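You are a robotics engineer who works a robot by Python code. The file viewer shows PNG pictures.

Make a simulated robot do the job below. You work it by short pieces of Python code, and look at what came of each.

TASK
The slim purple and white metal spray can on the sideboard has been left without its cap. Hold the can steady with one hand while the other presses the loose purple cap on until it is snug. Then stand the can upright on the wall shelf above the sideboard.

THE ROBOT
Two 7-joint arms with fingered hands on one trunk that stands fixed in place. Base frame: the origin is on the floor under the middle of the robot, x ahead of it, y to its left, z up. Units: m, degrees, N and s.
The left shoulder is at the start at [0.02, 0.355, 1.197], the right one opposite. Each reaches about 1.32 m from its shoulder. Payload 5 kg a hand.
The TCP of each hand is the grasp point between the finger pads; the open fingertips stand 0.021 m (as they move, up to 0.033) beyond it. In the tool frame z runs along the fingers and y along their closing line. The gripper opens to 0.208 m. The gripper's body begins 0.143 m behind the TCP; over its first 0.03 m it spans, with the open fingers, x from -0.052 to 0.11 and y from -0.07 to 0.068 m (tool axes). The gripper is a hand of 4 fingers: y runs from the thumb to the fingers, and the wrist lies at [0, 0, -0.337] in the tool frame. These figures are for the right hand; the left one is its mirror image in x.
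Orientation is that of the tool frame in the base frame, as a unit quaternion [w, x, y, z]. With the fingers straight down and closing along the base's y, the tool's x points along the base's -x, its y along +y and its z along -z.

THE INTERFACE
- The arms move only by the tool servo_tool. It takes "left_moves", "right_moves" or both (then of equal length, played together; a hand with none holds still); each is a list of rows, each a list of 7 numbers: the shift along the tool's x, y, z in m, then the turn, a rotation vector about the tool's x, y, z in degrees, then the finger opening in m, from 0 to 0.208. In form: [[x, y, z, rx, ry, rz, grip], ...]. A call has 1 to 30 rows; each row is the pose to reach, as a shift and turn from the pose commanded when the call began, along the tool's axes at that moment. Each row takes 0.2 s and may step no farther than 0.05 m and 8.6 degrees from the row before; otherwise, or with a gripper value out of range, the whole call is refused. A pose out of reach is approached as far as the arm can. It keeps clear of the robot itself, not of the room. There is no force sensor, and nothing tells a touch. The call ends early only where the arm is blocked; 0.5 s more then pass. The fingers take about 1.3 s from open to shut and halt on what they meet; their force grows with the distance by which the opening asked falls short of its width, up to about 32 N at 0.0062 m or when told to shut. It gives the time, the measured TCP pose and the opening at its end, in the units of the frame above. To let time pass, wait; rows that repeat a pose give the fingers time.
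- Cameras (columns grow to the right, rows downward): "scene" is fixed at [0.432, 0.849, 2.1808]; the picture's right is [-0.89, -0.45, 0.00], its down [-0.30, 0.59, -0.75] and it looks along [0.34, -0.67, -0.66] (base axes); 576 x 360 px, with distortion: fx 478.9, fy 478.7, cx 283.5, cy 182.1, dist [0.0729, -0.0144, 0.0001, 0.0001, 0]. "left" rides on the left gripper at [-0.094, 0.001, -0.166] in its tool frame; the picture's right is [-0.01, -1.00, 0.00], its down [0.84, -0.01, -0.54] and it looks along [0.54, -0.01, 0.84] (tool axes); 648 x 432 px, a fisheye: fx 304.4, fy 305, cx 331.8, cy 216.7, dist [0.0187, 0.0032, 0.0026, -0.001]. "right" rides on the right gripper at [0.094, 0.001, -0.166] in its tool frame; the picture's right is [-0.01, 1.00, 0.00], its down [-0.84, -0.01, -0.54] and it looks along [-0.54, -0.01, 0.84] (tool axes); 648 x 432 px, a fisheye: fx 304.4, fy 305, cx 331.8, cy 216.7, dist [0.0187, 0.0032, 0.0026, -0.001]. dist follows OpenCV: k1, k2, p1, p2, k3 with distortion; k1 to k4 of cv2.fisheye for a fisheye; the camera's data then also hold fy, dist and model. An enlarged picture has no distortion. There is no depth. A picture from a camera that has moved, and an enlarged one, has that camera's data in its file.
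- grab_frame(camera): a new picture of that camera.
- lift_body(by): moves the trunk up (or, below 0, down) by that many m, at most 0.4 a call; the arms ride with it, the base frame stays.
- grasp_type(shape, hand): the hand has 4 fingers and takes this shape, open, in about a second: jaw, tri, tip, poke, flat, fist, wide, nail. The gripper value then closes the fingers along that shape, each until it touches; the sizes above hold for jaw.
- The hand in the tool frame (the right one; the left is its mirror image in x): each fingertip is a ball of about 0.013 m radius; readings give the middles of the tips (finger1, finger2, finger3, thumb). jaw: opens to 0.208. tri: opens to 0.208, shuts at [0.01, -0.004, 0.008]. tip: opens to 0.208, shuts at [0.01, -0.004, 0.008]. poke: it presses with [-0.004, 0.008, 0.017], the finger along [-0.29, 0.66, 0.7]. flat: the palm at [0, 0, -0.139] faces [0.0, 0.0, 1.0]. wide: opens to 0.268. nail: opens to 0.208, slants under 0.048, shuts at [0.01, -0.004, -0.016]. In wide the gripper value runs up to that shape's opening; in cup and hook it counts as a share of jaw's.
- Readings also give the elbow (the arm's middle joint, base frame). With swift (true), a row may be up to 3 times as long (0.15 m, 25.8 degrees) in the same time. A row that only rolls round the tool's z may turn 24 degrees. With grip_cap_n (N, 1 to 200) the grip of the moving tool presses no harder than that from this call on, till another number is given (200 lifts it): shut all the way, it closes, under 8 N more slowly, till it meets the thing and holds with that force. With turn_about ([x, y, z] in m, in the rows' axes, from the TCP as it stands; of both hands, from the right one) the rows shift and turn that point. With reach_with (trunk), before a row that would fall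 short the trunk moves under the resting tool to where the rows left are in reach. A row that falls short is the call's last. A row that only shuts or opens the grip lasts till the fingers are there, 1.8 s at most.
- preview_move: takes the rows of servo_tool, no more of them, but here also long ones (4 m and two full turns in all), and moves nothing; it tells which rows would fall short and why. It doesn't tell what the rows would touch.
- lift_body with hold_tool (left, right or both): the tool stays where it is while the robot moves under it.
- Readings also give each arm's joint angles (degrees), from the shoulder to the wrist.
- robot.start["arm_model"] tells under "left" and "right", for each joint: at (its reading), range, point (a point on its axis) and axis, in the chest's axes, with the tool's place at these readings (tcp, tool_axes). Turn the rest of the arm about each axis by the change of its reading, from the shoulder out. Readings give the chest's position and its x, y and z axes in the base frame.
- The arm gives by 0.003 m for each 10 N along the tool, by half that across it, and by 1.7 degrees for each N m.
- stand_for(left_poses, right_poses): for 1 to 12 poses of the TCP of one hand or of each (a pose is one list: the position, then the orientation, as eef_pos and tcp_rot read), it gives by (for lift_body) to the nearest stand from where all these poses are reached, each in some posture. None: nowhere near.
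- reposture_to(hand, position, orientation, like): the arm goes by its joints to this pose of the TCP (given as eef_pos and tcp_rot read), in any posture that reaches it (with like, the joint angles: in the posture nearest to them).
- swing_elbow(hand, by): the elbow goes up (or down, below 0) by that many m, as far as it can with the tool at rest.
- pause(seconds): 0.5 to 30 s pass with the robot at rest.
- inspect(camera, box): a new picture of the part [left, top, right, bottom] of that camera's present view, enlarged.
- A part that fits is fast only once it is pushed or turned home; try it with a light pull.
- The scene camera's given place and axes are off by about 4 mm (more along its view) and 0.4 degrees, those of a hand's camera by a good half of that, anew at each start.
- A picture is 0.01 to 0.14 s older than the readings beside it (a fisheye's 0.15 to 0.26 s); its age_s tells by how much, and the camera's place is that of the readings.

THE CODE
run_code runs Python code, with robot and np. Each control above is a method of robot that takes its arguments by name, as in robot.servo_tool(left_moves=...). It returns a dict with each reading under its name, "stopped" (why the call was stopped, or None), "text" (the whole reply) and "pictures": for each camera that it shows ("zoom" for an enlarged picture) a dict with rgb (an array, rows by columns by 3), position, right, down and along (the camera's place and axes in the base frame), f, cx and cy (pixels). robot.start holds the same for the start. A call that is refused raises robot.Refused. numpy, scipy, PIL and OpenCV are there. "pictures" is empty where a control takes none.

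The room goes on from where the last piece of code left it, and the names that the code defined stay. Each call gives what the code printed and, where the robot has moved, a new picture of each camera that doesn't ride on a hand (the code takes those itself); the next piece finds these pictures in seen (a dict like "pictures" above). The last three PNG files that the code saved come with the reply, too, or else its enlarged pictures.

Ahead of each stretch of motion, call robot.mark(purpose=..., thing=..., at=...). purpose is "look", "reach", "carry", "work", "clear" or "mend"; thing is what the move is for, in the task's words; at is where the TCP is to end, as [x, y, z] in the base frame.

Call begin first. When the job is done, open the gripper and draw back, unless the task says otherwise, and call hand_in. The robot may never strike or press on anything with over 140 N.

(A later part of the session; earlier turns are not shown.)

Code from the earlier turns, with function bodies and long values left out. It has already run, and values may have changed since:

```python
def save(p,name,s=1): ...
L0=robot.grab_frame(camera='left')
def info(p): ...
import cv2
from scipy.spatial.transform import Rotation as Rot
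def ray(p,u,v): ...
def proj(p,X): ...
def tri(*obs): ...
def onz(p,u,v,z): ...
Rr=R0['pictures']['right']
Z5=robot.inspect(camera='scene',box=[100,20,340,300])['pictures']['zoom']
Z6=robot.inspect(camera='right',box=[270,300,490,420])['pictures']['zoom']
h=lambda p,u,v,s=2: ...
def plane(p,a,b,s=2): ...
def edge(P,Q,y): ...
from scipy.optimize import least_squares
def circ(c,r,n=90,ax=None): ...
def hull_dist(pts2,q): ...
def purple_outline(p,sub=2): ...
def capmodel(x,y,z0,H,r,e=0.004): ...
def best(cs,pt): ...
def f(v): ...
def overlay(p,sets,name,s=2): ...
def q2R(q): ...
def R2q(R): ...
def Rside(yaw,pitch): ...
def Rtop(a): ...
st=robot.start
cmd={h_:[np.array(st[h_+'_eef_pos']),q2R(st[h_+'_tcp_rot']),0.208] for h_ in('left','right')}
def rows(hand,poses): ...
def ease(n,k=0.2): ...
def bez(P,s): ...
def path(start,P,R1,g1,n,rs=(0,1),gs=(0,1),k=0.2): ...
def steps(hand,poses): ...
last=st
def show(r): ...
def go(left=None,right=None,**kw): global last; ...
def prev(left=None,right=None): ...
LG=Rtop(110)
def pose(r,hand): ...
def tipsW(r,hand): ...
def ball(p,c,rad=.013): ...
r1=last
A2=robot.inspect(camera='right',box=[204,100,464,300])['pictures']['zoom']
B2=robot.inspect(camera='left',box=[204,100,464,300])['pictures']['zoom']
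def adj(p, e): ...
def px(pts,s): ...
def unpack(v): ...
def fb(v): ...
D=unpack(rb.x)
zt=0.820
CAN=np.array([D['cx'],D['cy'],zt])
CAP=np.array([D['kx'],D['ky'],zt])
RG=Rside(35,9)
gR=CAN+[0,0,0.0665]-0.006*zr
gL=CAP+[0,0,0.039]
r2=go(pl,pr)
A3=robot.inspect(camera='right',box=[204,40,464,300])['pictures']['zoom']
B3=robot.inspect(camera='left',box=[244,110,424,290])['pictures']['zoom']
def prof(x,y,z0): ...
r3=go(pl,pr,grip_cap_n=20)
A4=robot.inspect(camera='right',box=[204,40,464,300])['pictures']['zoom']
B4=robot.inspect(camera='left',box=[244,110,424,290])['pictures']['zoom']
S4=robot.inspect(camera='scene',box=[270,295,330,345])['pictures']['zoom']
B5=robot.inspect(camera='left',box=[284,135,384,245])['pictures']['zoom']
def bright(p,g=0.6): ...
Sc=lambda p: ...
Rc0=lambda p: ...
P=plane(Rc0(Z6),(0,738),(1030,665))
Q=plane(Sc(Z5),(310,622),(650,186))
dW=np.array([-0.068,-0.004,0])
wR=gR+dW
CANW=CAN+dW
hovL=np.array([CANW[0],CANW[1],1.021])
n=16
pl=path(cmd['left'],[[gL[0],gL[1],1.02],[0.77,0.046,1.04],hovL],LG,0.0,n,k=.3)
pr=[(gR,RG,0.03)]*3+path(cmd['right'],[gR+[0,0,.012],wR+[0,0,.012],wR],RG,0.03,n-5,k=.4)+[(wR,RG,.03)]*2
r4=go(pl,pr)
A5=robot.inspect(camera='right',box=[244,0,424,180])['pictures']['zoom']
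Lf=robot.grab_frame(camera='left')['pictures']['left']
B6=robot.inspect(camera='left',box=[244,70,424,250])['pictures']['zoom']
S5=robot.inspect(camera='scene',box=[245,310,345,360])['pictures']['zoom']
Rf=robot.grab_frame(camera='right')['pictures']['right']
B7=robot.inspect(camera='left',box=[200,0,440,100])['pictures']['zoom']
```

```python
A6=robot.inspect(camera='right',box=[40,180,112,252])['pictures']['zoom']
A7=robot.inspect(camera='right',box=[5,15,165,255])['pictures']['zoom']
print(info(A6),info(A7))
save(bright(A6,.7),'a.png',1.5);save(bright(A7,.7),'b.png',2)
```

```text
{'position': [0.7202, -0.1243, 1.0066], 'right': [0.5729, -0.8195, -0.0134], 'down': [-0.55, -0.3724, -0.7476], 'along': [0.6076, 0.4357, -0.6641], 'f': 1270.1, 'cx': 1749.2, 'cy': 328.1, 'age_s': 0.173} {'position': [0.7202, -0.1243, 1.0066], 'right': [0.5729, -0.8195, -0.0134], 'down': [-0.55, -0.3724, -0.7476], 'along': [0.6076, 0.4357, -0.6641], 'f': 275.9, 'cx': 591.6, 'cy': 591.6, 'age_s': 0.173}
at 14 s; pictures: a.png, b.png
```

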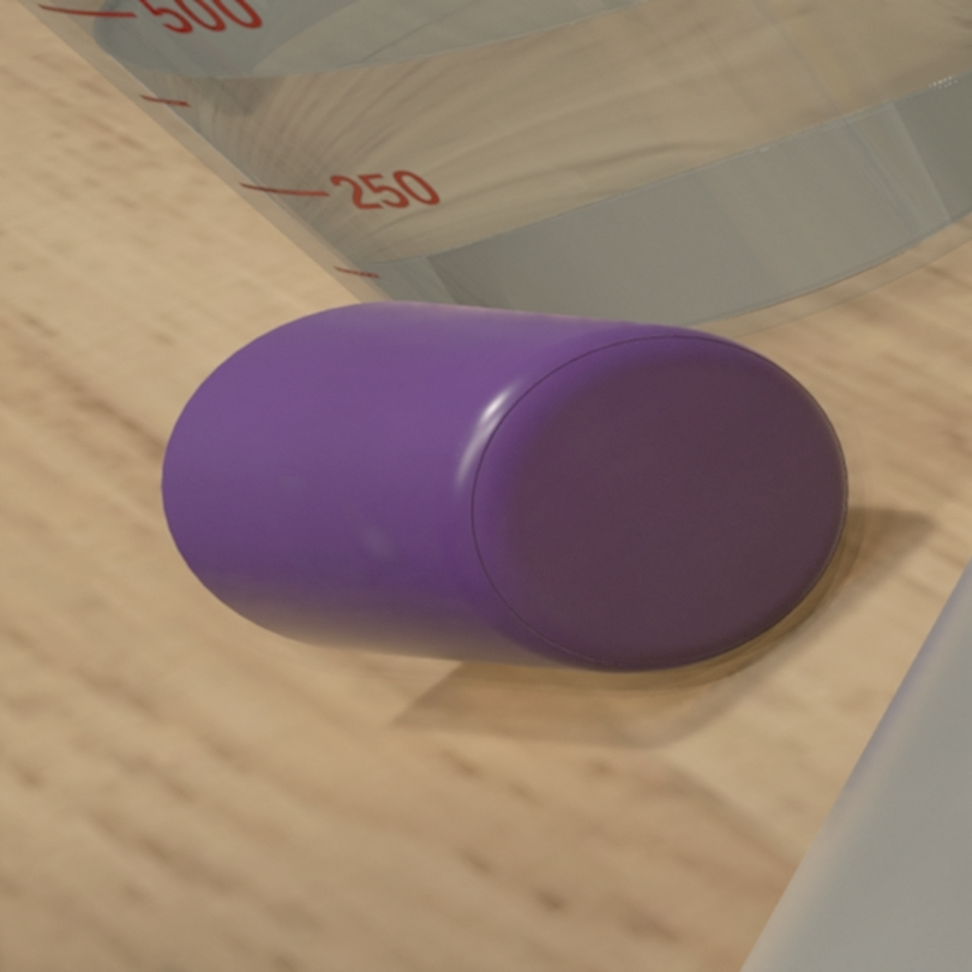

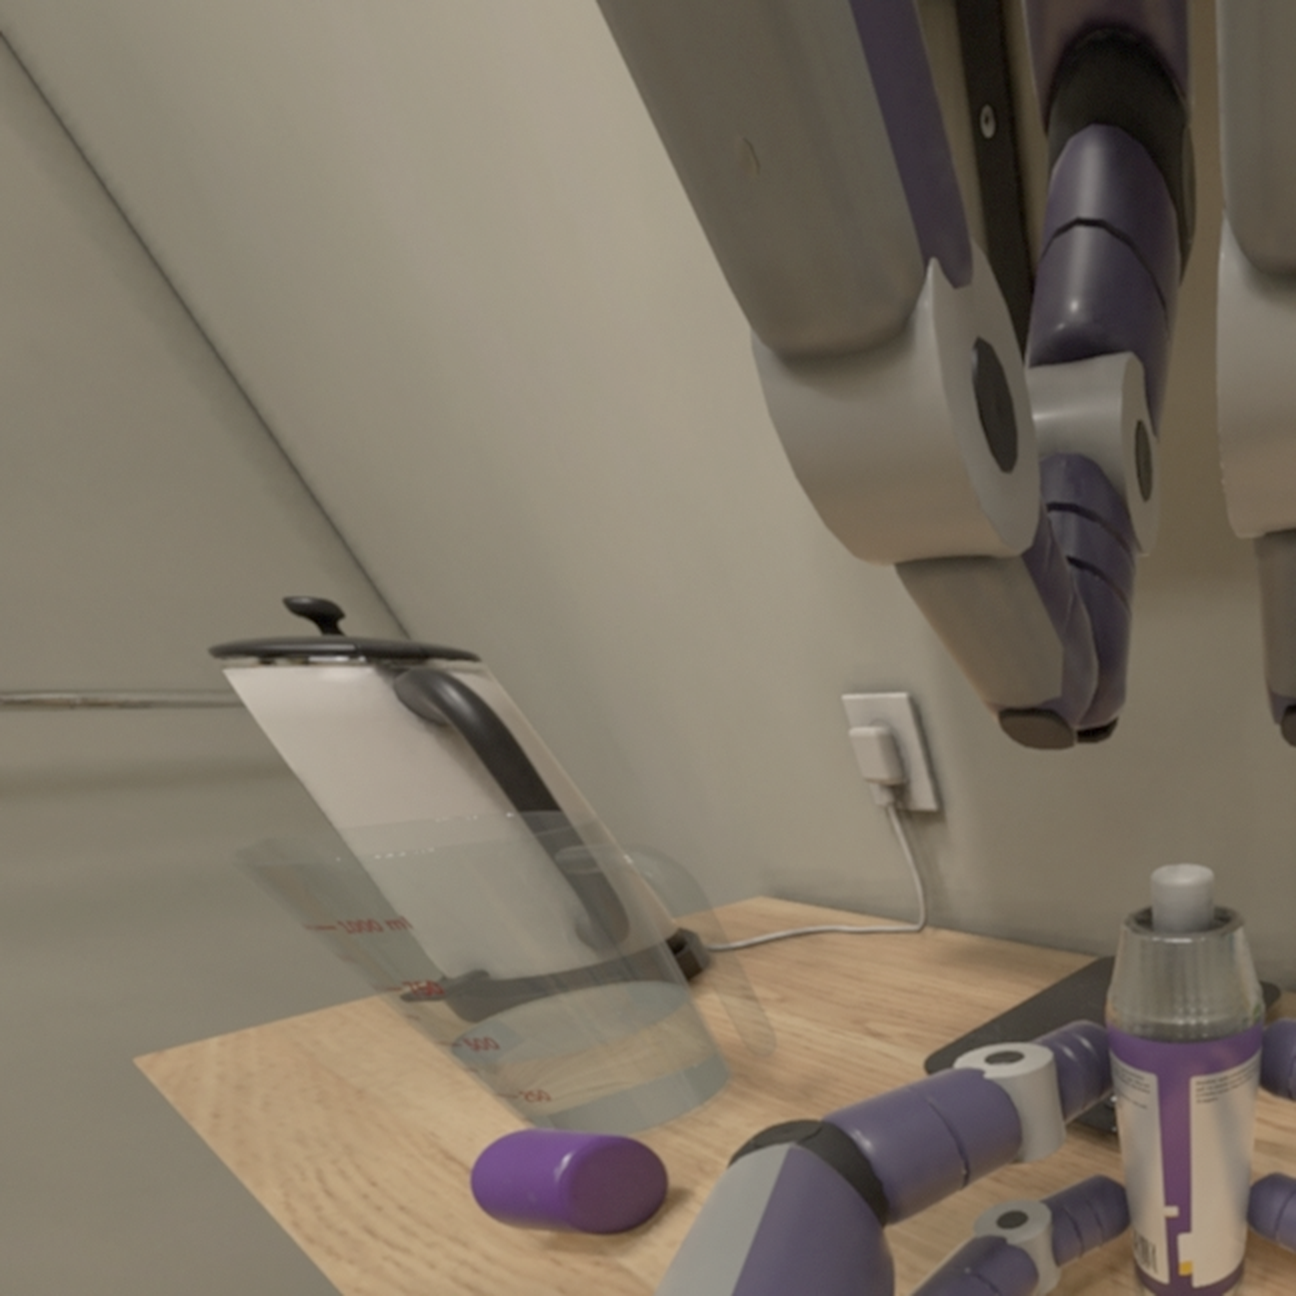

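```python
Rc=lambda p:adj(p,D['eR']);Lc=lambda p:adj(p,D['eL'])
HC,RC=0.0436,0.0229
def capM(c,up,H=HC,r=RC):  # c = middle, up = from opening to closed top
    M=capmodel(0,0,-H/2,H,r);up=np.array(up,float);up/=np.linalg.norm(up)
    return Rot.align_vectors([up],[[0,0,1]])[0].apply(M)+np.array(c)
oa=px([(162,485),(200,385),(270,328),(370,302),(640,324),(740,347),(815,405),(848,490),(815,575),(740,638),(620,672),(330,646),(240,616),(185,560)],1.5)
os_=px([(595,609),(540,620),(512,642),(505,670),(505,712),(650,619),(677,642),(684,670),(685,712)],2)
def f(v):
    a=v[3];M=capM([v[0],v[1],v[2]],[-np.cos(a),-np.sin(a),0])
    return np.r_[hull_dist(proj(Rc(A6),M),oa)/2,hull_dist(proj(Sc(S5),M),os_),(v[2]-zt-RC)/.001]
r_=least_squares(f,[.72,.21,.843,2.0],x_scale=[.001,.001,.001,.02]);print(r_.x,np.degrees(r_.x[3]),np.round(r_.fun,1))
CAP2=r_.x[:3].copy();AZ=np.degrees(r_.x[3])
# jug
print('jug base',[onz(Rc(A7),*px(q,2),zt) for q in[(530,1120),(640,1133),(732,1075)]])
print('handle top',tri(h(Rc(A7),578,855),h(Sc(S5),150,660)),'handle low',tri(h(Rc(A7),760,1052),h(Sc(S5),135,480)))
for z in(0.96,0.97,0.98):print(z,'rim',[onz(Sc(S5),*px(q,2),z) for q in[(0,640),(200,562),(430,710)]],'spout',onz(Rc(A7),*px((240,853),2),z),onz(Rc(A7),*px((620,853),2),z))
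print('table edge',[onz(Sc(S5),*px(q,2),zt) for q in[(938,710),(1150,30)]])
```

```text
[0.7133 0.2145 0.8431 2.0433] 117.07460837293331 [-1.1 -0.9  0.5  0.8 -0.4 -1.3 -0.9  0.7 -1.2 -2.1  0.   1.2  1.2 -0.4
  0.4  0.5  0.3  0.1  0.4  0.5 -0.3 -0.1 -0.5  0.2]
jug base [array([0.7152, 0.3606, 0.82  ]), array([0.7479, 0.2876, 0.82  ]), array([0.8092, 0.3135, 0.82  ])]
handle top (array([0.7965, 0.2958, 0.9508]), [0.0043, 0.0043]) handle low (array([0.8249, 0.2236, 0.8693]), [0.0177, 0.0177])
0.96 rim [array([0.8233, 0.3125, 0.96  ]), array([0.7908, 0.2742, 0.96  ]), array([0.7253, 0.2829, 0.96  ])] spout [0.7075 0.3846 0.96  ] [0.7998 0.2233 0.96  ]
0.97 rim [array([0.8201, 0.3169, 0.97  ]), array([0.7878, 0.2789, 0.97  ]), array([0.7228, 0.2875, 0.97  ])] spout [0.71  0.274 0.97 ] [0.7822 0.1478 0.97  ]
0.98 rim [array([0.8169, 0.3213, 0.98  ]), array([0.7849, 0.2836, 0.98  ]), array([0.7204, 0.2922, 0.98  ])] spout [0.7124 0.1634 0.98  ] [0.7646 0.0723 0.98  ]
table edge [array([0.6414, 0.1591, 0.82  ]), array([ 0.6672, -0.0578,  0.82  ])]
at 14 s; pictures: none, as the robot has not moved
```

```python
print('handle end',tri(h(Rc(A7),760,1048),h(Sc(S5),150,668)))
print('handle outer top',tri(h(Rc(A7),672,873),h(Sc(S5),135,480)))
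print('handle root',tri(h(Rc(A7),578,855),h(Sc(S5),147,595)))
rim=np.array([onz(Sc(S5),*px(q,2),0.96) for q in[(0,640),(60,603),(110,578),(200,562),(300,580),(380,635),(430,710)]])
c=least_squares(lambda v:np.linalg.norm(rim[:,:2]-v[:2],axis=1)-v[2],[.75,.34,.07]).x;print('rim',c)
# finger joints in tool frame
P_,R_=pose(r4,'right')
def ontool(p,u,v,x):
    o,d=ray(p,u,v);o=R_.inv().apply(o-P_);d=R_.inv().apply(d);return o+d*(x-o[0])/d[0]
for n_,q,x in[('th dist',(474,300),.043),('f1 dist',(886,286),.043),('f1 mid',(1041,371),.046),('th mid',(300,420),.029),('f3 dist',(480,471),-.015),('f2 dist',(857,466),-.015),('f3 mid',(378,582),-.012)]:
    print(n_,ontool(Rc(Rf),*px(q,2),x))
# from left camera view of the right hand's thumb
for n_,q in[('th dist',(580,210)),('th mid',(453,177)),('th base',(329,304))]:print(n_,ontool(Lc(Lf),*px(q,2),.045))
AM=st['arm_model']
def fk(hand,q,chest=np.array([0.0003,0.0006,1.1981])):
    m=AM[hand];T=np.eye(4);pts=[]
    for a,p,q0,qq in zip(m['axis'],m['point'],m['at'],q):
        pts.append(T[:3,:3]@np.array(p)+T[:3,3]+chest)
        Rm=Rot.from_rotvec(np.radians(qq-q0)*np.array(a)/np.linalg.norm(a)).as_matrix();X=np.eye(4);X[:3,:3]=Rm;X[:3,3]=np.array(p)-Rm@np.array(p);T=T@X
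    return T[:3,:3]@np.array(m['tcp'])+T[:3,3]+chest,Rot.from_matrix(T[:3,:3]@np.array(m['tool_axes']).T),pts
def ik(hand,p,R,q0):
    def f(q):
        a,b,_=fk(hand,q);return np.r_[(a-p)*1000,np.degrees((b*R.inv()).as_rotvec())*5,(q-q0)*.01]
    return least_squares(f,q0).x
qL=np.array(last['left_joint angles']);print(fk('left',qL)[0],last['left_eef_pos'],last['chest position'])
LP=Rtop(117)
q1=ik('left',np.array([.726,.19,.851]),LP,qL);print(q1,fk('left',q1)[2][3])
def LH(yaw,pitch=0): return Rside(yaw,pitch)   # left: +x up, camera below
q=q1
for s in np.linspace(0,1,6):
    Rm=LP*Rot.from_rotvec((LP.inv()*LH(-45)).as_rotvec()*s);q=ik('left',np.array([.76,.12,1.05])*(1-s)+s*np.array([.84,-.03,1.04]),Rm,q);print(np.round(q),fk('left',q)[2][3],fk('left',q)[2][5])
```

```text
handle end (array([0.8183, 0.2555, 0.8535]), [0.0012, 0.0012])
handle outer top (array([0.8209, 0.2546, 0.9445]), [0.0011, 0.0011])
handle root (array([0.7991, 0.2845, 0.9539]), [0.0007, 0.0007])
rim [0.7643 0.3284 0.0603]
th dist [ 0.043  -0.0481 -0.0272]
f1 dist [ 0.043   0.0573 -0.0201]
f1 mid [ 0.046   0.0715 -0.0745]
th mid [ 0.029  -0.0853 -0.0601]
f3 dist [-0.015  -0.0587 -0.0192]
f2 dist [-0.015   0.0576 -0.0195]
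f3 mid [-0.012  -0.0729 -0.0705]
th dist [ 0.045  -0.0491 -0.0234]
th mid [ 0.045  -0.0791 -0.068 ]
th base [ 0.045  -0.0488 -0.1406]
[ 0.8485 -0.0332  1.0219] [0.8463, -0.034, 1.0213] [-0.0005, 0.0008, 1.1979]
[ 119.2394   20.1764 -133.945    93.7145  -60.2336   59.133    81.2572] [0.4584 0.5065 1.4137]
[ 126.   14. -125.   80.  -50.   76.   76.] [0.4373 0.4523 1.4772] [0.76   0.12   1.3872]
[ 128.   23. -124.   92.  -55.   56.   84.] [0.4155 0.5239 1.475 ] [0.7125 0.173  1.3686]
[ 128.   28. -127.  102.  -66.   34.   94.] [0.3974 0.5723 1.4665] [0.6672 0.2146 1.3184]
[ 138.   17. -150.  110.  -52.   -7.   92.] [0.3709 0.4891 1.5451] [0.6302 0.2375 1.2416]
[ 132.   14. -154.  113.  -40.  -36.   80.] [0.4109 0.4647 1.509 ] [0.6071 0.2364 1.1456]
[ 120.   14. -150.  111.  -40.  -58.   74.] [0.4701 0.4598 1.4171] [0.6016 0.2084 1.04  ]
at 14 s; pictures: none, as the robot has not moved
```

```python
def pickpose(c,az,lean=7,along=0.004,up=0.0012):
    a=np.array([np.cos(np.radians(az)),np.sin(np.radians(az)),0])
    R=Rtop(az)
    R1=Rot.from_rotvec(np.radians(lean)*a)*R
    if R1.apply([0,0,-1])[0]>0: R1=Rot.from_rotvec(-np.radians(lean)*a)*R
    pin=np.array(c)-along*a+[0,0,up]
    return pin-R1.apply([-0.029,0,0.008]),R1,a
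pP,LP,avec=pickpose(CAP2,115)
hov=pP-0.03*avec+[-0.005,0,0.065]
print(pP,hov,LP.apply([0,0,1]))
pl=path(cmd['left'],[[0.78,0.08,1.04],hov+[0,0,.085],hov],LP,0.060,11,k=.3,gs=(.2,.9))
print(steps('left',pl));prev(pl)
robot.mark(purpose='mend',thing='loose purple cap that slipped and lies on its side',at=[float(x) for x in hov])
r5=go(pl)
Lf=robot.grab_frame(camera='left')['pictures']['left'];Rf=robot.grab_frame(camera='right')['pictures']['right']
save(Lf,'a.png',2);save(Rf,'b.png',2)
```

```text
[0.7264 0.1842 0.8522] [0.7341 0.157  0.9172] [ 0.1105  0.0515 -0.9925]
(np.float64(0.03387042652336163), np.float64(1.047914117683806))
every row is in reach
left fingertips at the last pose, as now bent (base frame): [[0.715, 0.179, 0.909], [0.741, 0.126, 0.908], [0.757, 0.134, 0.91], [0.733, 0.187, 0.911]]
t 16.7 stopped None
left [0.7347 0.1577 0.915 ] err [ 0.0006  0.0007 -0.0022] rot err [0.     0.1062 0.0428] gap 0.0605 
  tips [[-0.0287, 0.0426, 0.0081], [0.0291, 0.0436, 0.0082], [0.0292, -0.043, 0.0081], [-0.029, -0.0431, 0.0083]] 
  q [121.0, 19.9, -126.5, 95.9, -68.5, 65.1, 88.3] elbow [0.4513, 0.4999, 1.4288]
right [ 0.8419 -0.0368  0.8889] err [ 0.0014 -0.0004  0.0015] rot err [-0.0905  0.1599  0.1721] gap 0.0463 
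  tips [[0.0281, 0.0333, 0.0077], [-0.0286, 0.0329, 0.0078], [-0.0287, -0.0341, 0.0072], [0.03, -0.0329, 0.0067]] 
  q [95.3, 31.9, -128.3, 110.7, 149.8, 48.4, 38.9] elbow [0.4682, -0.5987, 1.2147]
at 17 s; pictures: scene, a.png, b.png
```

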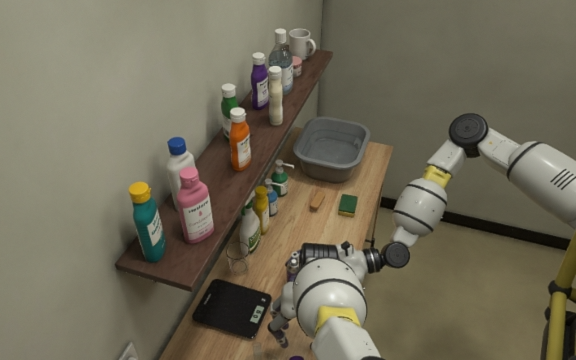

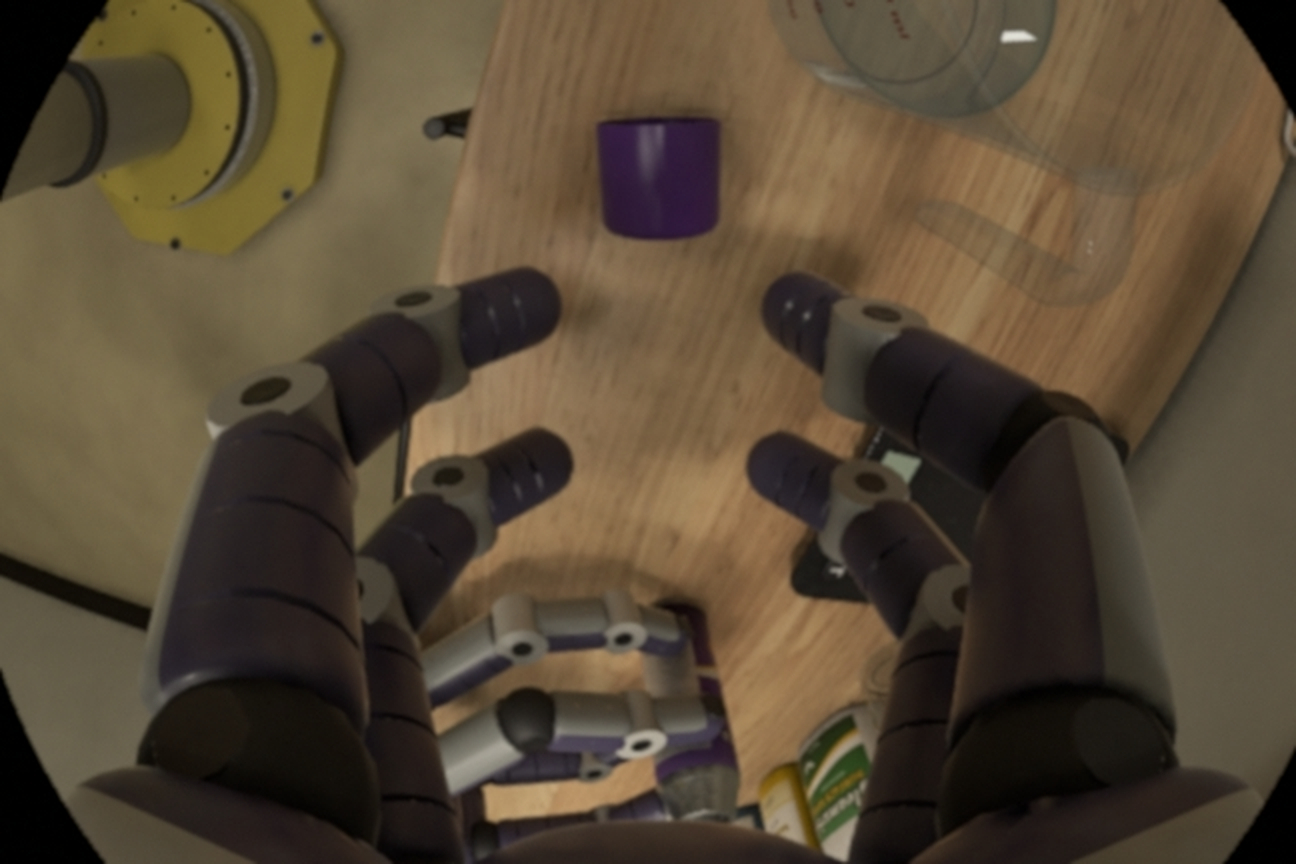

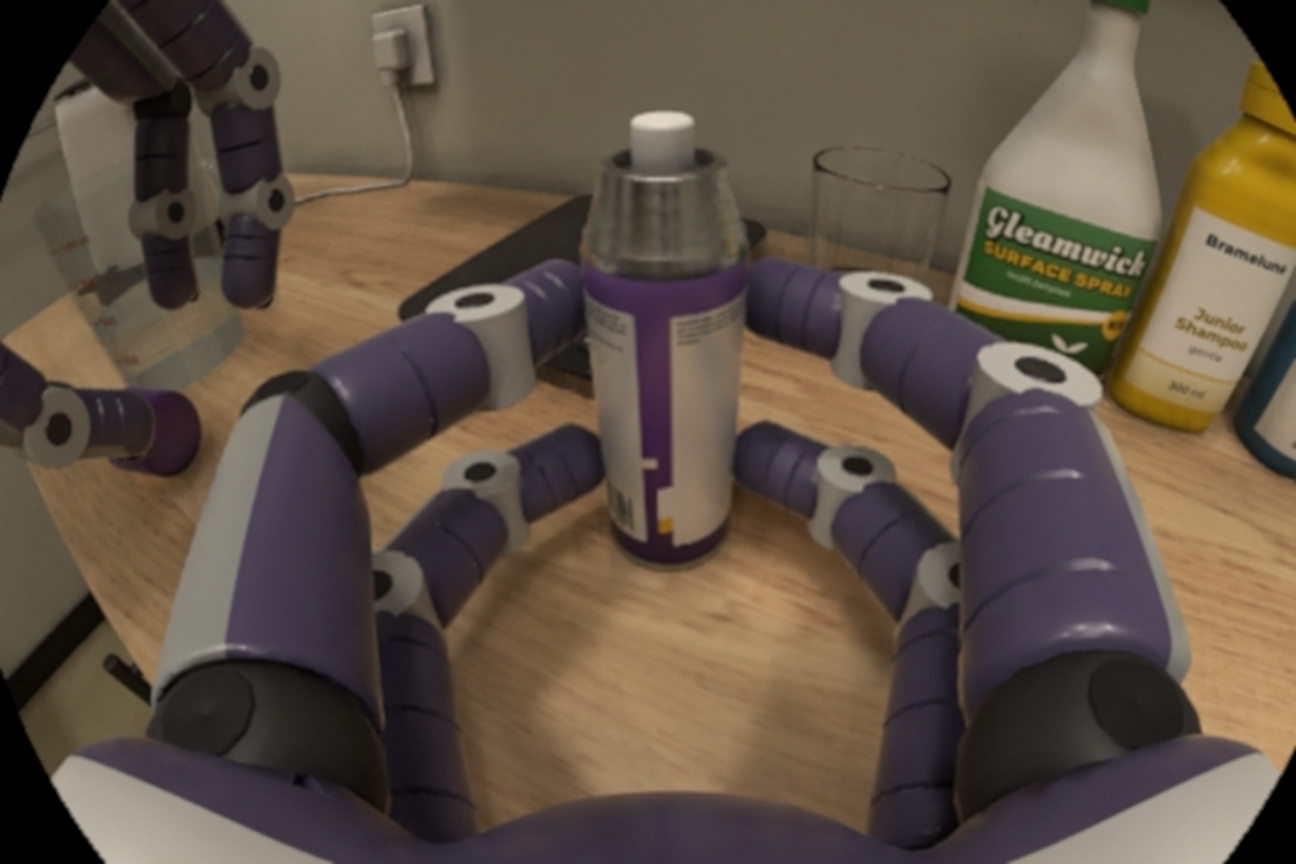

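```python
B8=robot.inspect(camera='left',box=[284,44,374,134])['pictures']['zoom']
B9=robot.inspect(camera='left',box=[380,0,630,190])['pictures']['zoom']
def outline(p,pt,thr=-8):
    im=cv2.GaussianBlur(np.asarray(p['rgb']).astype(float),(0,0),1)
    m=((im[...,2]-im[...,1]>thr)).astype(np.uint8)
    m=cv2.morphologyEx(m,cv2.MORPH_OPEN,np.ones((3,3),np.uint8))
    cs,_=cv2.findContours(m,cv2.RETR_EXTERNAL,cv2.CHAIN_APPROX_NONE)
    return best(cs,pt)
def axcirc(c,up,ts=(-HC/2,HC/2-.004),n=60):
    up=np.array(up,float);up/=np.linalg.norm(up);return [circ(np.array(c)+t*up,RC,n,ax=up) for t in ts]
overlay(bright(Lc(B8),.7),axcirc(CAP2,[-np.cos(np.radians(AZ)),-np.sin(np.radians(AZ)),0]),'a.png',1.5)
overlay(bright(Lc(B9),.8),[circ([.7643,.3284,.96],.0603),np.array([[.8183,.2555,.8535],[.8209,.2546,.9445],[.7991,.2845,.9539]])],'b.png',2)
```

```text
at 17 s; pictures: a.png, b.png
```

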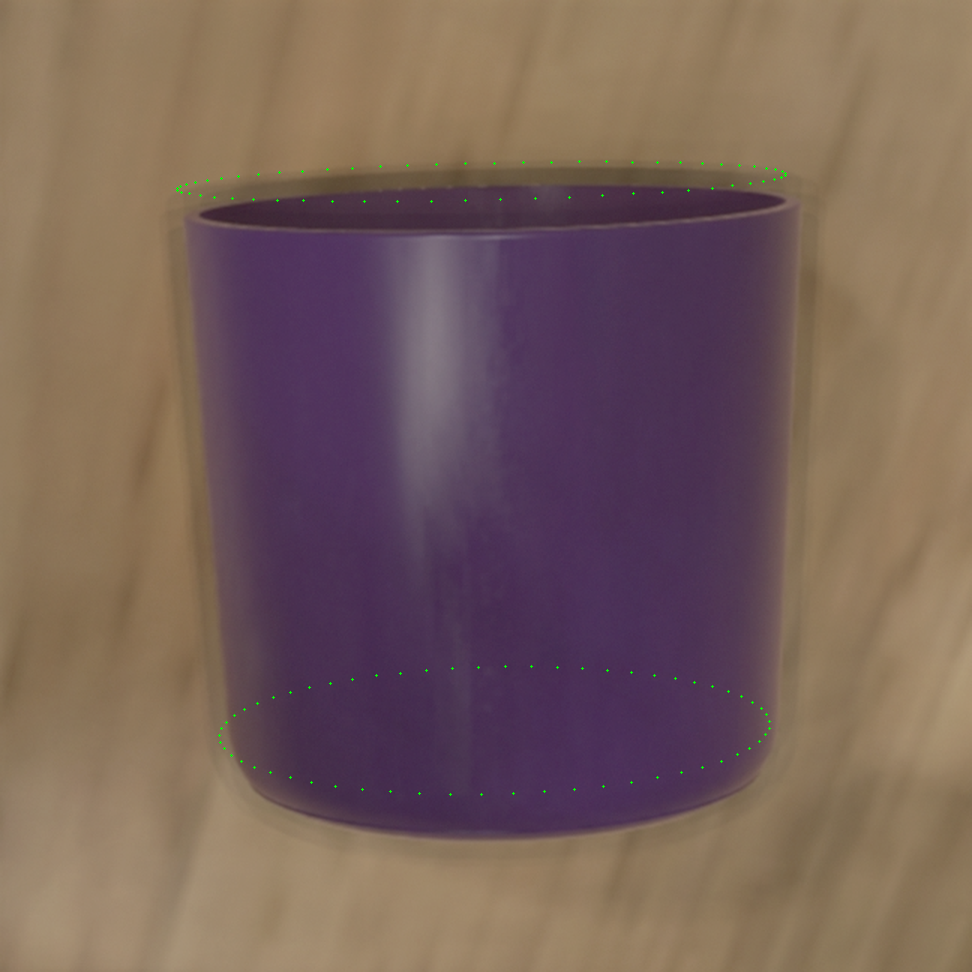

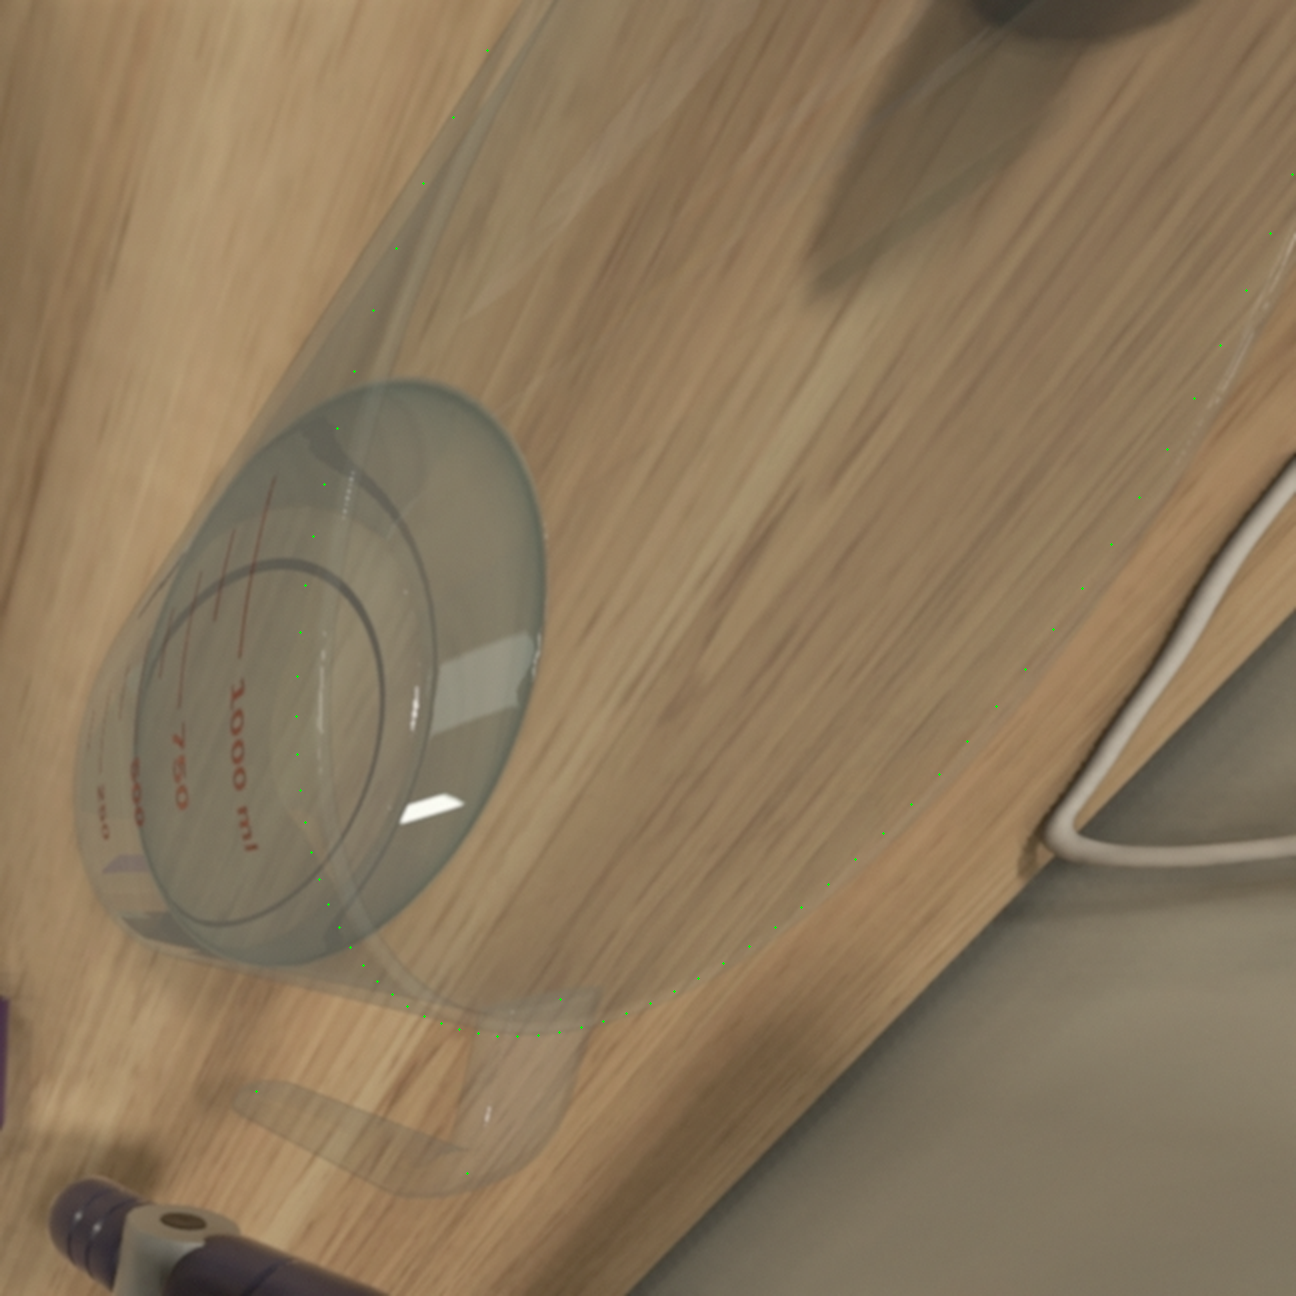

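```python
ob=px([(185,216),(500,184),(799,201),(206,460),(226,700),(790,450),(778,700),(262,797),(380,831),(490,838),(620,829),(745,789)],1.5)
def f(v):
    a=v[3];M=capM(v[:3],[-np.cos(a),-np.sin(a),0],H=v[4],r=v[5])
    return np.r_[hull_dist(proj(Lc(B8),M),ob)/1.5,hull_dist(proj(Rc(A6),M),oa)/10,hull_dist(proj(Sc(S5),M),os_)/5,(v[2]-zt-RC)/.002,(v[5]-RC)/.0003]
r_=least_squares(f,[*CAP2,2.04,HC,RC],x_scale=[.001,.001,.001,.02,.001,.001]);print(r_.x,np.degrees(r_.x[3]),np.round(r_.fun,1))
CAP3=r_.x[:3].copy()
pP,LP,avec=pickpose(CAP3,116)
print(pP)
for nm,y,z in[('dist',.061,-.023),('mid',.087,-.068),('prox',.07,-.105),('base',.05,-.14)]:
    J=pP+LP.apply([-.029,-y,z]);print(nm,J,'to jug',np.linalg.norm(J[:2]-[.7643,.3284])-.0603-.017,'to handle',np.linalg.norm(J[:2]-[.819,.256])-.01-.017)
print('tips',[pP+LP.apply([x,y,.008]) for x in(-.029,.029) for y in(-.042,.042)])
pl=path(cmd['left'],[pP-0.012*avec+[0,0,.022],pP],LP,0.058,7,k=.4)
robot.mark(purpose='mend',thing='loose purple cap that slipped and lies on its side',at=[float(x) for x in pP])
r6=go(pl)
B10=robot.inspect(camera='left',box=[244,80,424,230])['pictures']['zoom']
save(bright(B10,.7),'a.png',1.5)
A8=robot.inspect(camera='right',box=[20,150,130,260])['pictures']['zoom'];save(bright(A8,.7),'b.png',1.5)
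```

```text
[0.7143 0.2141 0.8437 2.041  0.0423 0.023 ] 116.9380161921545 [ 1.2 -0.1  0.7 -0.2 -1.3  0.4 -1.2  0.1 -0.6 -0.1  0.2  0.7  0.5  0.1
  0.  -0.3 -0.6 -0.8 -0.6 -0.  -0.2 -0.1  0.4  0.7  1.   0.8 -0.1 -0.2
 -0.3 -0.3 -0.2  0.   0.   0.2  0.1  0.4  0.4]
[0.7279 0.184  0.8528]
dist [0.7671 0.2354 0.8831] to jug 0.01576257458927193 to handle 0.028834251474743604
mid [0.7854 0.2443 0.9309] to jug 0.009412314819947067 to handle 0.008603128613432952
prox [0.7662 0.2349 0.9656] to jug 0.016203388811308027 to handle 0.029891656091797857
base [0.7445 0.2243 0.9979] to jug 0.028626795224875788 to handle 0.05396149716005029
tips [array([0.7536, 0.2288, 0.85  ]), array([0.6786, 0.1922, 0.8398]), array([0.779 , 0.1766, 0.85  ]), array([0.704 , 0.1401, 0.8398])]
t 18.4 stopped None
left [0.7286 0.1829 0.8526] err [ 0.0007 -0.0011 -0.0002] rot err [-0.2689 -0.0539 -0.0513] gap 0.0596 
  tips [[-0.0294, 0.0423, 0.0082], [0.0289, 0.042, 0.008], [0.0285, -0.0423, 0.008], [-0.029, -0.0431, 0.0083]] 
  q [116.1, 22.7, -126.8, 98.1, -75.0, 62.7, 91.5] elbow [0.4645, 0.5262, 1.3883]
right [ 0.8419 -0.0371  0.8889] err [ 0.0014 -0.0007  0.0015] rot err [-0.1473  0.0506  0.0787] gap 0.0463 
  tips [[0.0281, 0.0333, 0.0077], [-0.0286, 0.0329, 0.0078], [-0.0287, -0.0341, 0.0072], [0.03, -0.0329, 0.0067]] 
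  q [95.2, 31.9, -128.3, 110.7, 149.7, 48.5, 38.9] elbow [0.466, -0.5997, 1.2171]
at 18 s; pictures: scene, a.png, b.png
```

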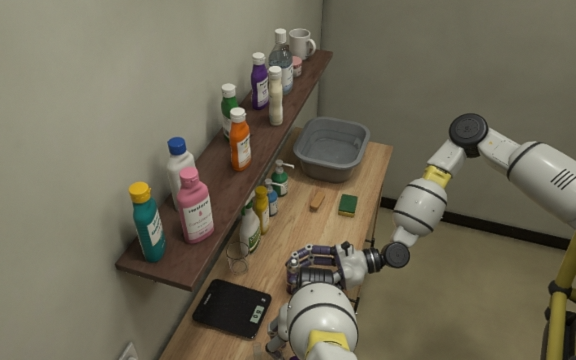

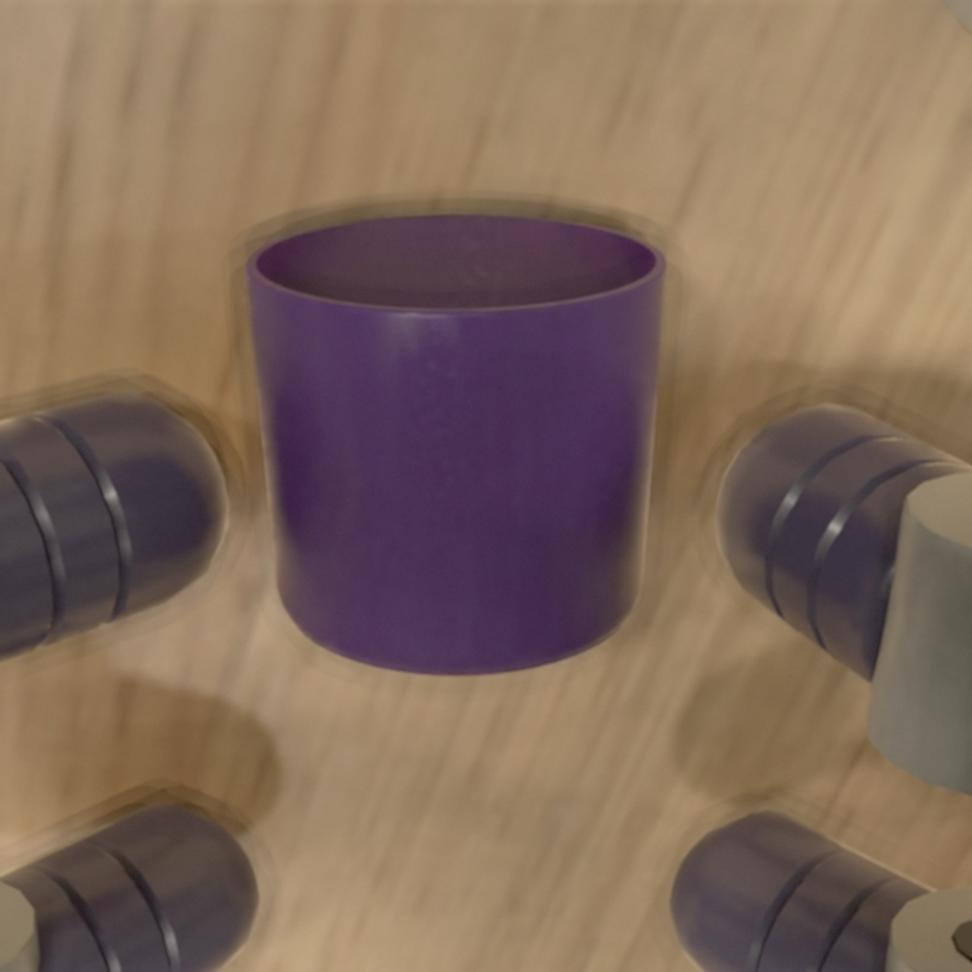

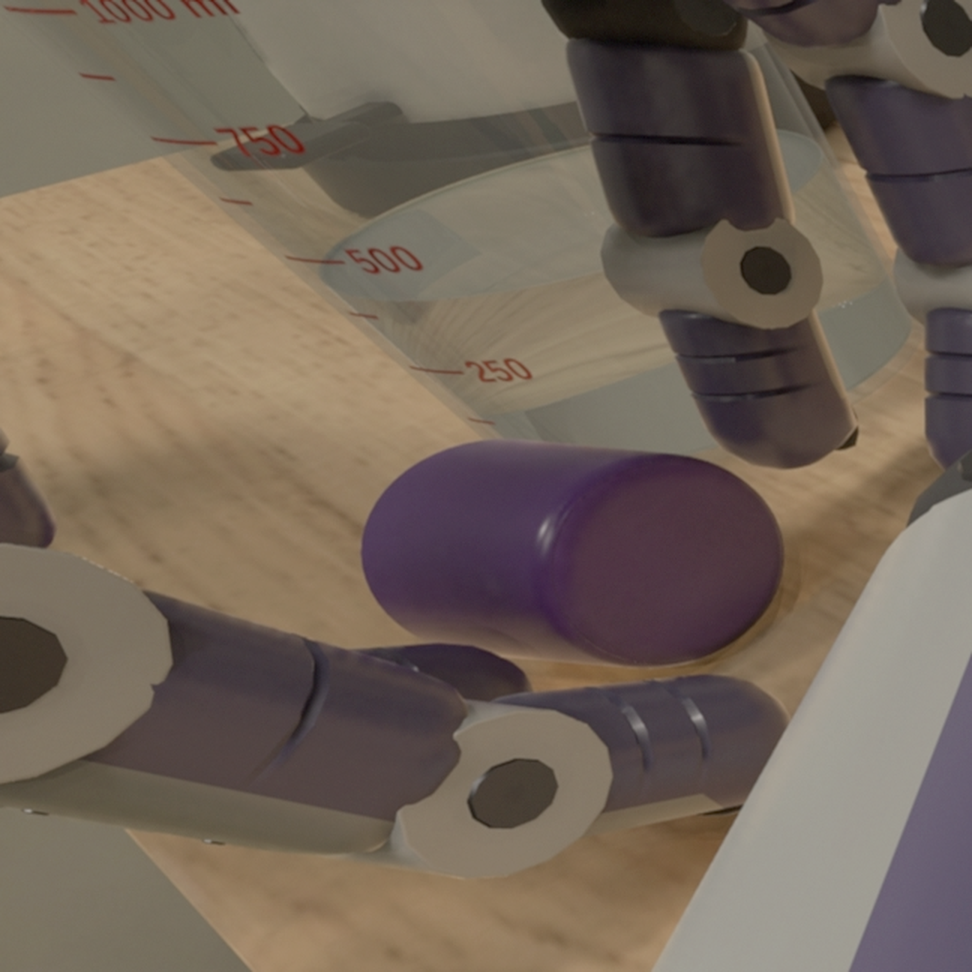

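```python
def mount(hand):
    s=1 if hand=='right' else -1
    return dict(position=np.array([0.094*s,0.001,-0.166]))
# mean mount in the tool frame from all the pictures so far
def meanmount(hand,lst):
    Ps=[];Rs=[]
    for p,r in lst:
        P_,R_=pose(r,hand);Ps.append(R_.inv().apply(np.array(p['position'])-P_));Rs.append(R_.inv()*Rot.from_matrix(np.stack([p['right'],p['down'],p['along']],1)))
    return np.mean(Ps,0),Rot.concatenate(Rs).mean(),np.std(Ps,0)
ML=meanmount('left',[(L0['pictures']['left'],st),(B2,r1),(B3,r2),(B4,r3),(B6,r4),(B8,r5),(B10,r6)])
MR=meanmount('right',[(Rr,st),(A2,r1),(A3,r2),(A4,r3),(A5,r4),(Rf,r5),(A8,r6)])
print(ML[0],ML[1].as_matrix().T,ML[2]);print(MR[0],MR[1].as_matrix().T,MR[2])
def intool(p,hand):
    M=ML if hand=='left' else MR;q=dict(p);q['position']=np.array([-.094 if hand=='left' else .094,M[0][1],-.166]);q['right'],q['down'],q['along']=M[1].as_matrix().T
    return adj(q,D['eL'] if hand=='left' else D['eR'])
HC=0.0425
def fitcap_tool(p,rim,sil,x0=(-.033,0,.008,0,0)):
    T=intool(p,'left');rim=px(rim,1.5);sil=px(sil,1.5)
    def f(v):
        up=np.array([1,v[3],v[4]]);up/=np.linalg.norm(up)
        return np.r_[hull_dist(proj(T,circ(v[:3]-up*HC/2,RC,120,ax=up)),rim),hull_dist(proj(T,capM(v[:3],up,H=HC)),sil)]
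    r=least_squares(f,x0,x_scale=[.001]*3+[.02]*2);print('cap middle in tool',r.x[:3],'tilt deg',np.degrees(r.x[3:]),np.round(r.fun,1));return r.x
fitcap_tool(B10,[(247,267),(666,264),(456,214),(456,313),(340,226),(580,227),(330,303),(580,300)],[(264,440),(276,570),(654,440),(643,570),(460,675),(330,651),(590,651)])
```

```text
[-0.0944  0.0006 -0.1661] [[-0.0141 -0.9999 -0.0004]
 [ 0.8436 -0.0117 -0.5369]
 [ 0.5368 -0.0079  0.8437]] [0.0005 0.0011 0.0007]
[ 0.0938  0.0016 -0.1668] [[-0.0148  0.9999 -0.0007]
 [-0.8426 -0.0129 -0.5383]
 [-0.5383 -0.0074  0.8427]] [0.0013 0.0004 0.0005]
cap middle in tool [-0.0351  0.0017  0.0108] tilt deg [-1.1003  0.7086] [ 2.6  2.4  1.   0.9 -0.8 -1.9  0.4 -0.7  0.8  0.1  1.6 -0.4 -2.4 -1.
 -0. ]
at 18 s; pictures: none, as the robot has not moved
```

```python
pP2=pP+LP.apply([-0.001,0.001,0.001])
robot.mark(purpose='mend',thing='loose purple cap that slipped and lies on its side',at=[float(x) for x in pP2])
r7=go([(pP2,LP,g) for g in(0.052,0.047,0.043,0.040,0.038)],grip_cap_n=12)
B11=robot.inspect(camera='left',box=[244,80,424,230])['pictures']['zoom']
save(bright(B11,.7),'a.png',1.5)
A9=robot.inspect(camera='right',box=[20,150,130,260])['pictures']['zoom'];save(bright(A9,.7),'b.png',1.5)
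```

```text
t 20.1 stopped None
left [0.7294 0.1844 0.8522] err [ 0.0027 -0.0001  0.0005] rot err [-0.2689 -0.0539 -0.0513] gap 0.0421 
  tips [[-0.0287, 0.0349, 0.0085], [0.0286, 0.0193, 0.0032], [0.0291, -0.0179, 0.0023], [-0.0295, -0.0344, 0.007]] 
  q [116.1, 22.9, -126.9, 98.3, -75.1, 62.6, 91.5] elbow [0.4586, 0.5272, 1.3884]
right [ 0.8419 -0.0371  0.8889] err [ 0.0014 -0.0007  0.0015] rot err [-0.0764  0.073  -0.0043] gap 0.0463 
  tips [[0.0281, 0.0333, 0.0077], [-0.0286, 0.0329, 0.0078], [-0.0287, -0.0341, 0.0072], [0.03, -0.0329, 0.0067]] 
  q [95.2, 31.9, -128.3, 110.7, 149.7, 48.5, 38.9] elbow [0.466, -0.5997, 1.2171]
at 20 s; pictures: scene, a.png, b.png
```

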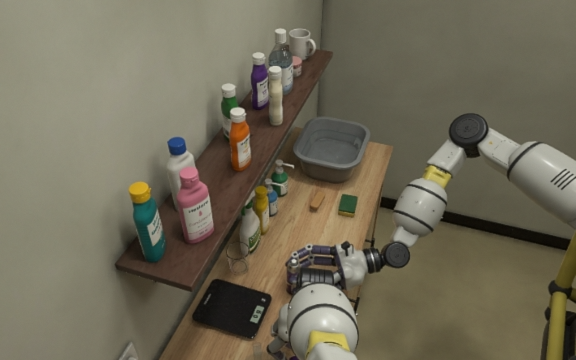

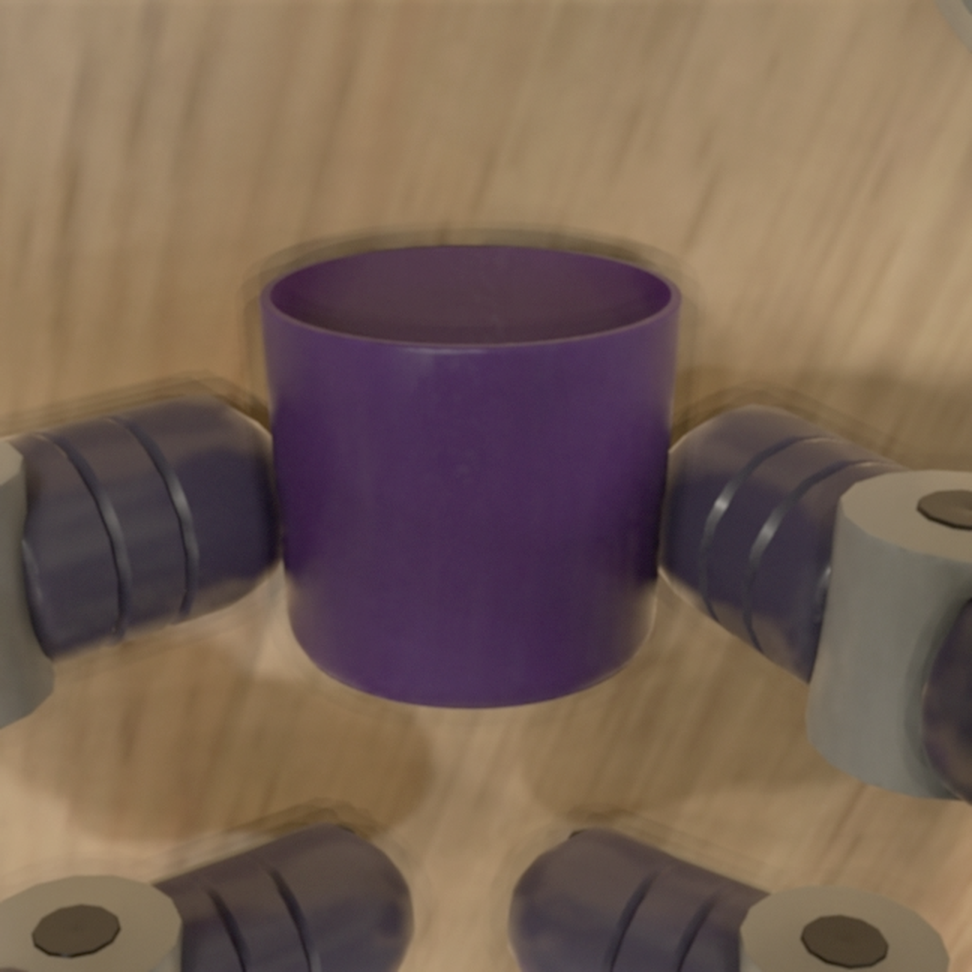

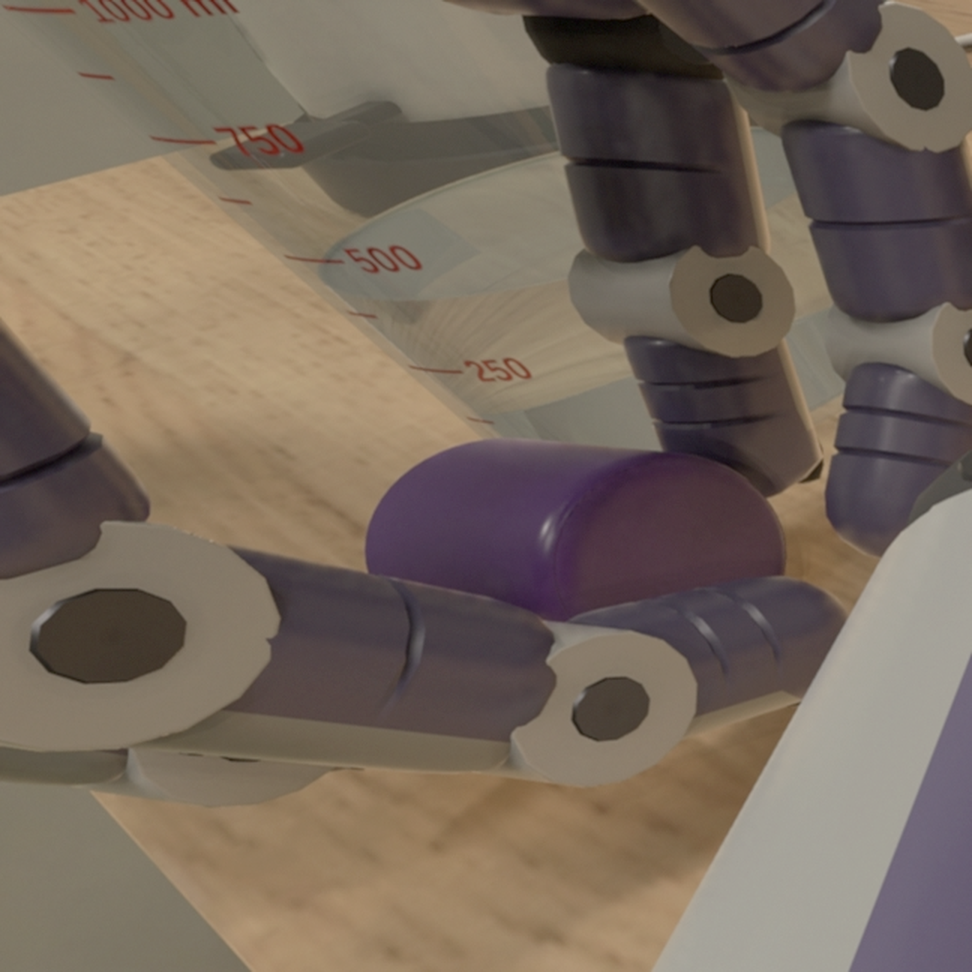

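```python
up1=np.array([0.738,0.152,0.96])
pl=path(cmd['left'],[pP2+[0.002,-0.008,0.035],up1],LP,0.038,7,k=.4)
robot.mark(purpose='carry',thing='loose purple cap',at=[float(x) for x in up1])
r8=go(pl)
B12=robot.inspect(camera='left',box=[244,80,424,230])['pictures']['zoom']
save(bright(B12,.7),'a.png',1.5)
Rf=robot.grab_frame(camera='right')['pictures']['right'];save(Rf,'b.png',2)
```

```text
t 21.9 stopped None
left [0.7393 0.1508 0.9606] err [ 0.0013 -0.0012  0.0006] rot err [-0.2689 -0.0539 -0.0513] gap 0.0419 
  tips [[-0.0287, 0.0349, 0.0085], [0.0286, 0.0193, 0.0032], [0.0291, -0.0179, 0.0023], [-0.0295, -0.0344, 0.007]] 
  q [120.7, 21.1, -121.2, 93.8, -68.6, 70.9, 88.3] elbow [0.449, 0.5079, 1.4279]
right [ 0.8419 -0.0371  0.8889] err [ 0.0014 -0.0007  0.0015] rot err [-0.0419  0.0058  0.1759] gap 0.0463 
  tips [[0.0281, 0.0333, 0.0077], [-0.0286, 0.0329, 0.0078], [-0.0287, -0.0341, 0.0072], [0.03, -0.0329, 0.0067]] 
  q [95.2, 31.9, -128.3, 110.7, 149.7, 48.5, 38.9] elbow [0.4695, -0.5985, 1.2147]
at 22 s; pictures: scene, a.png, b.png
```

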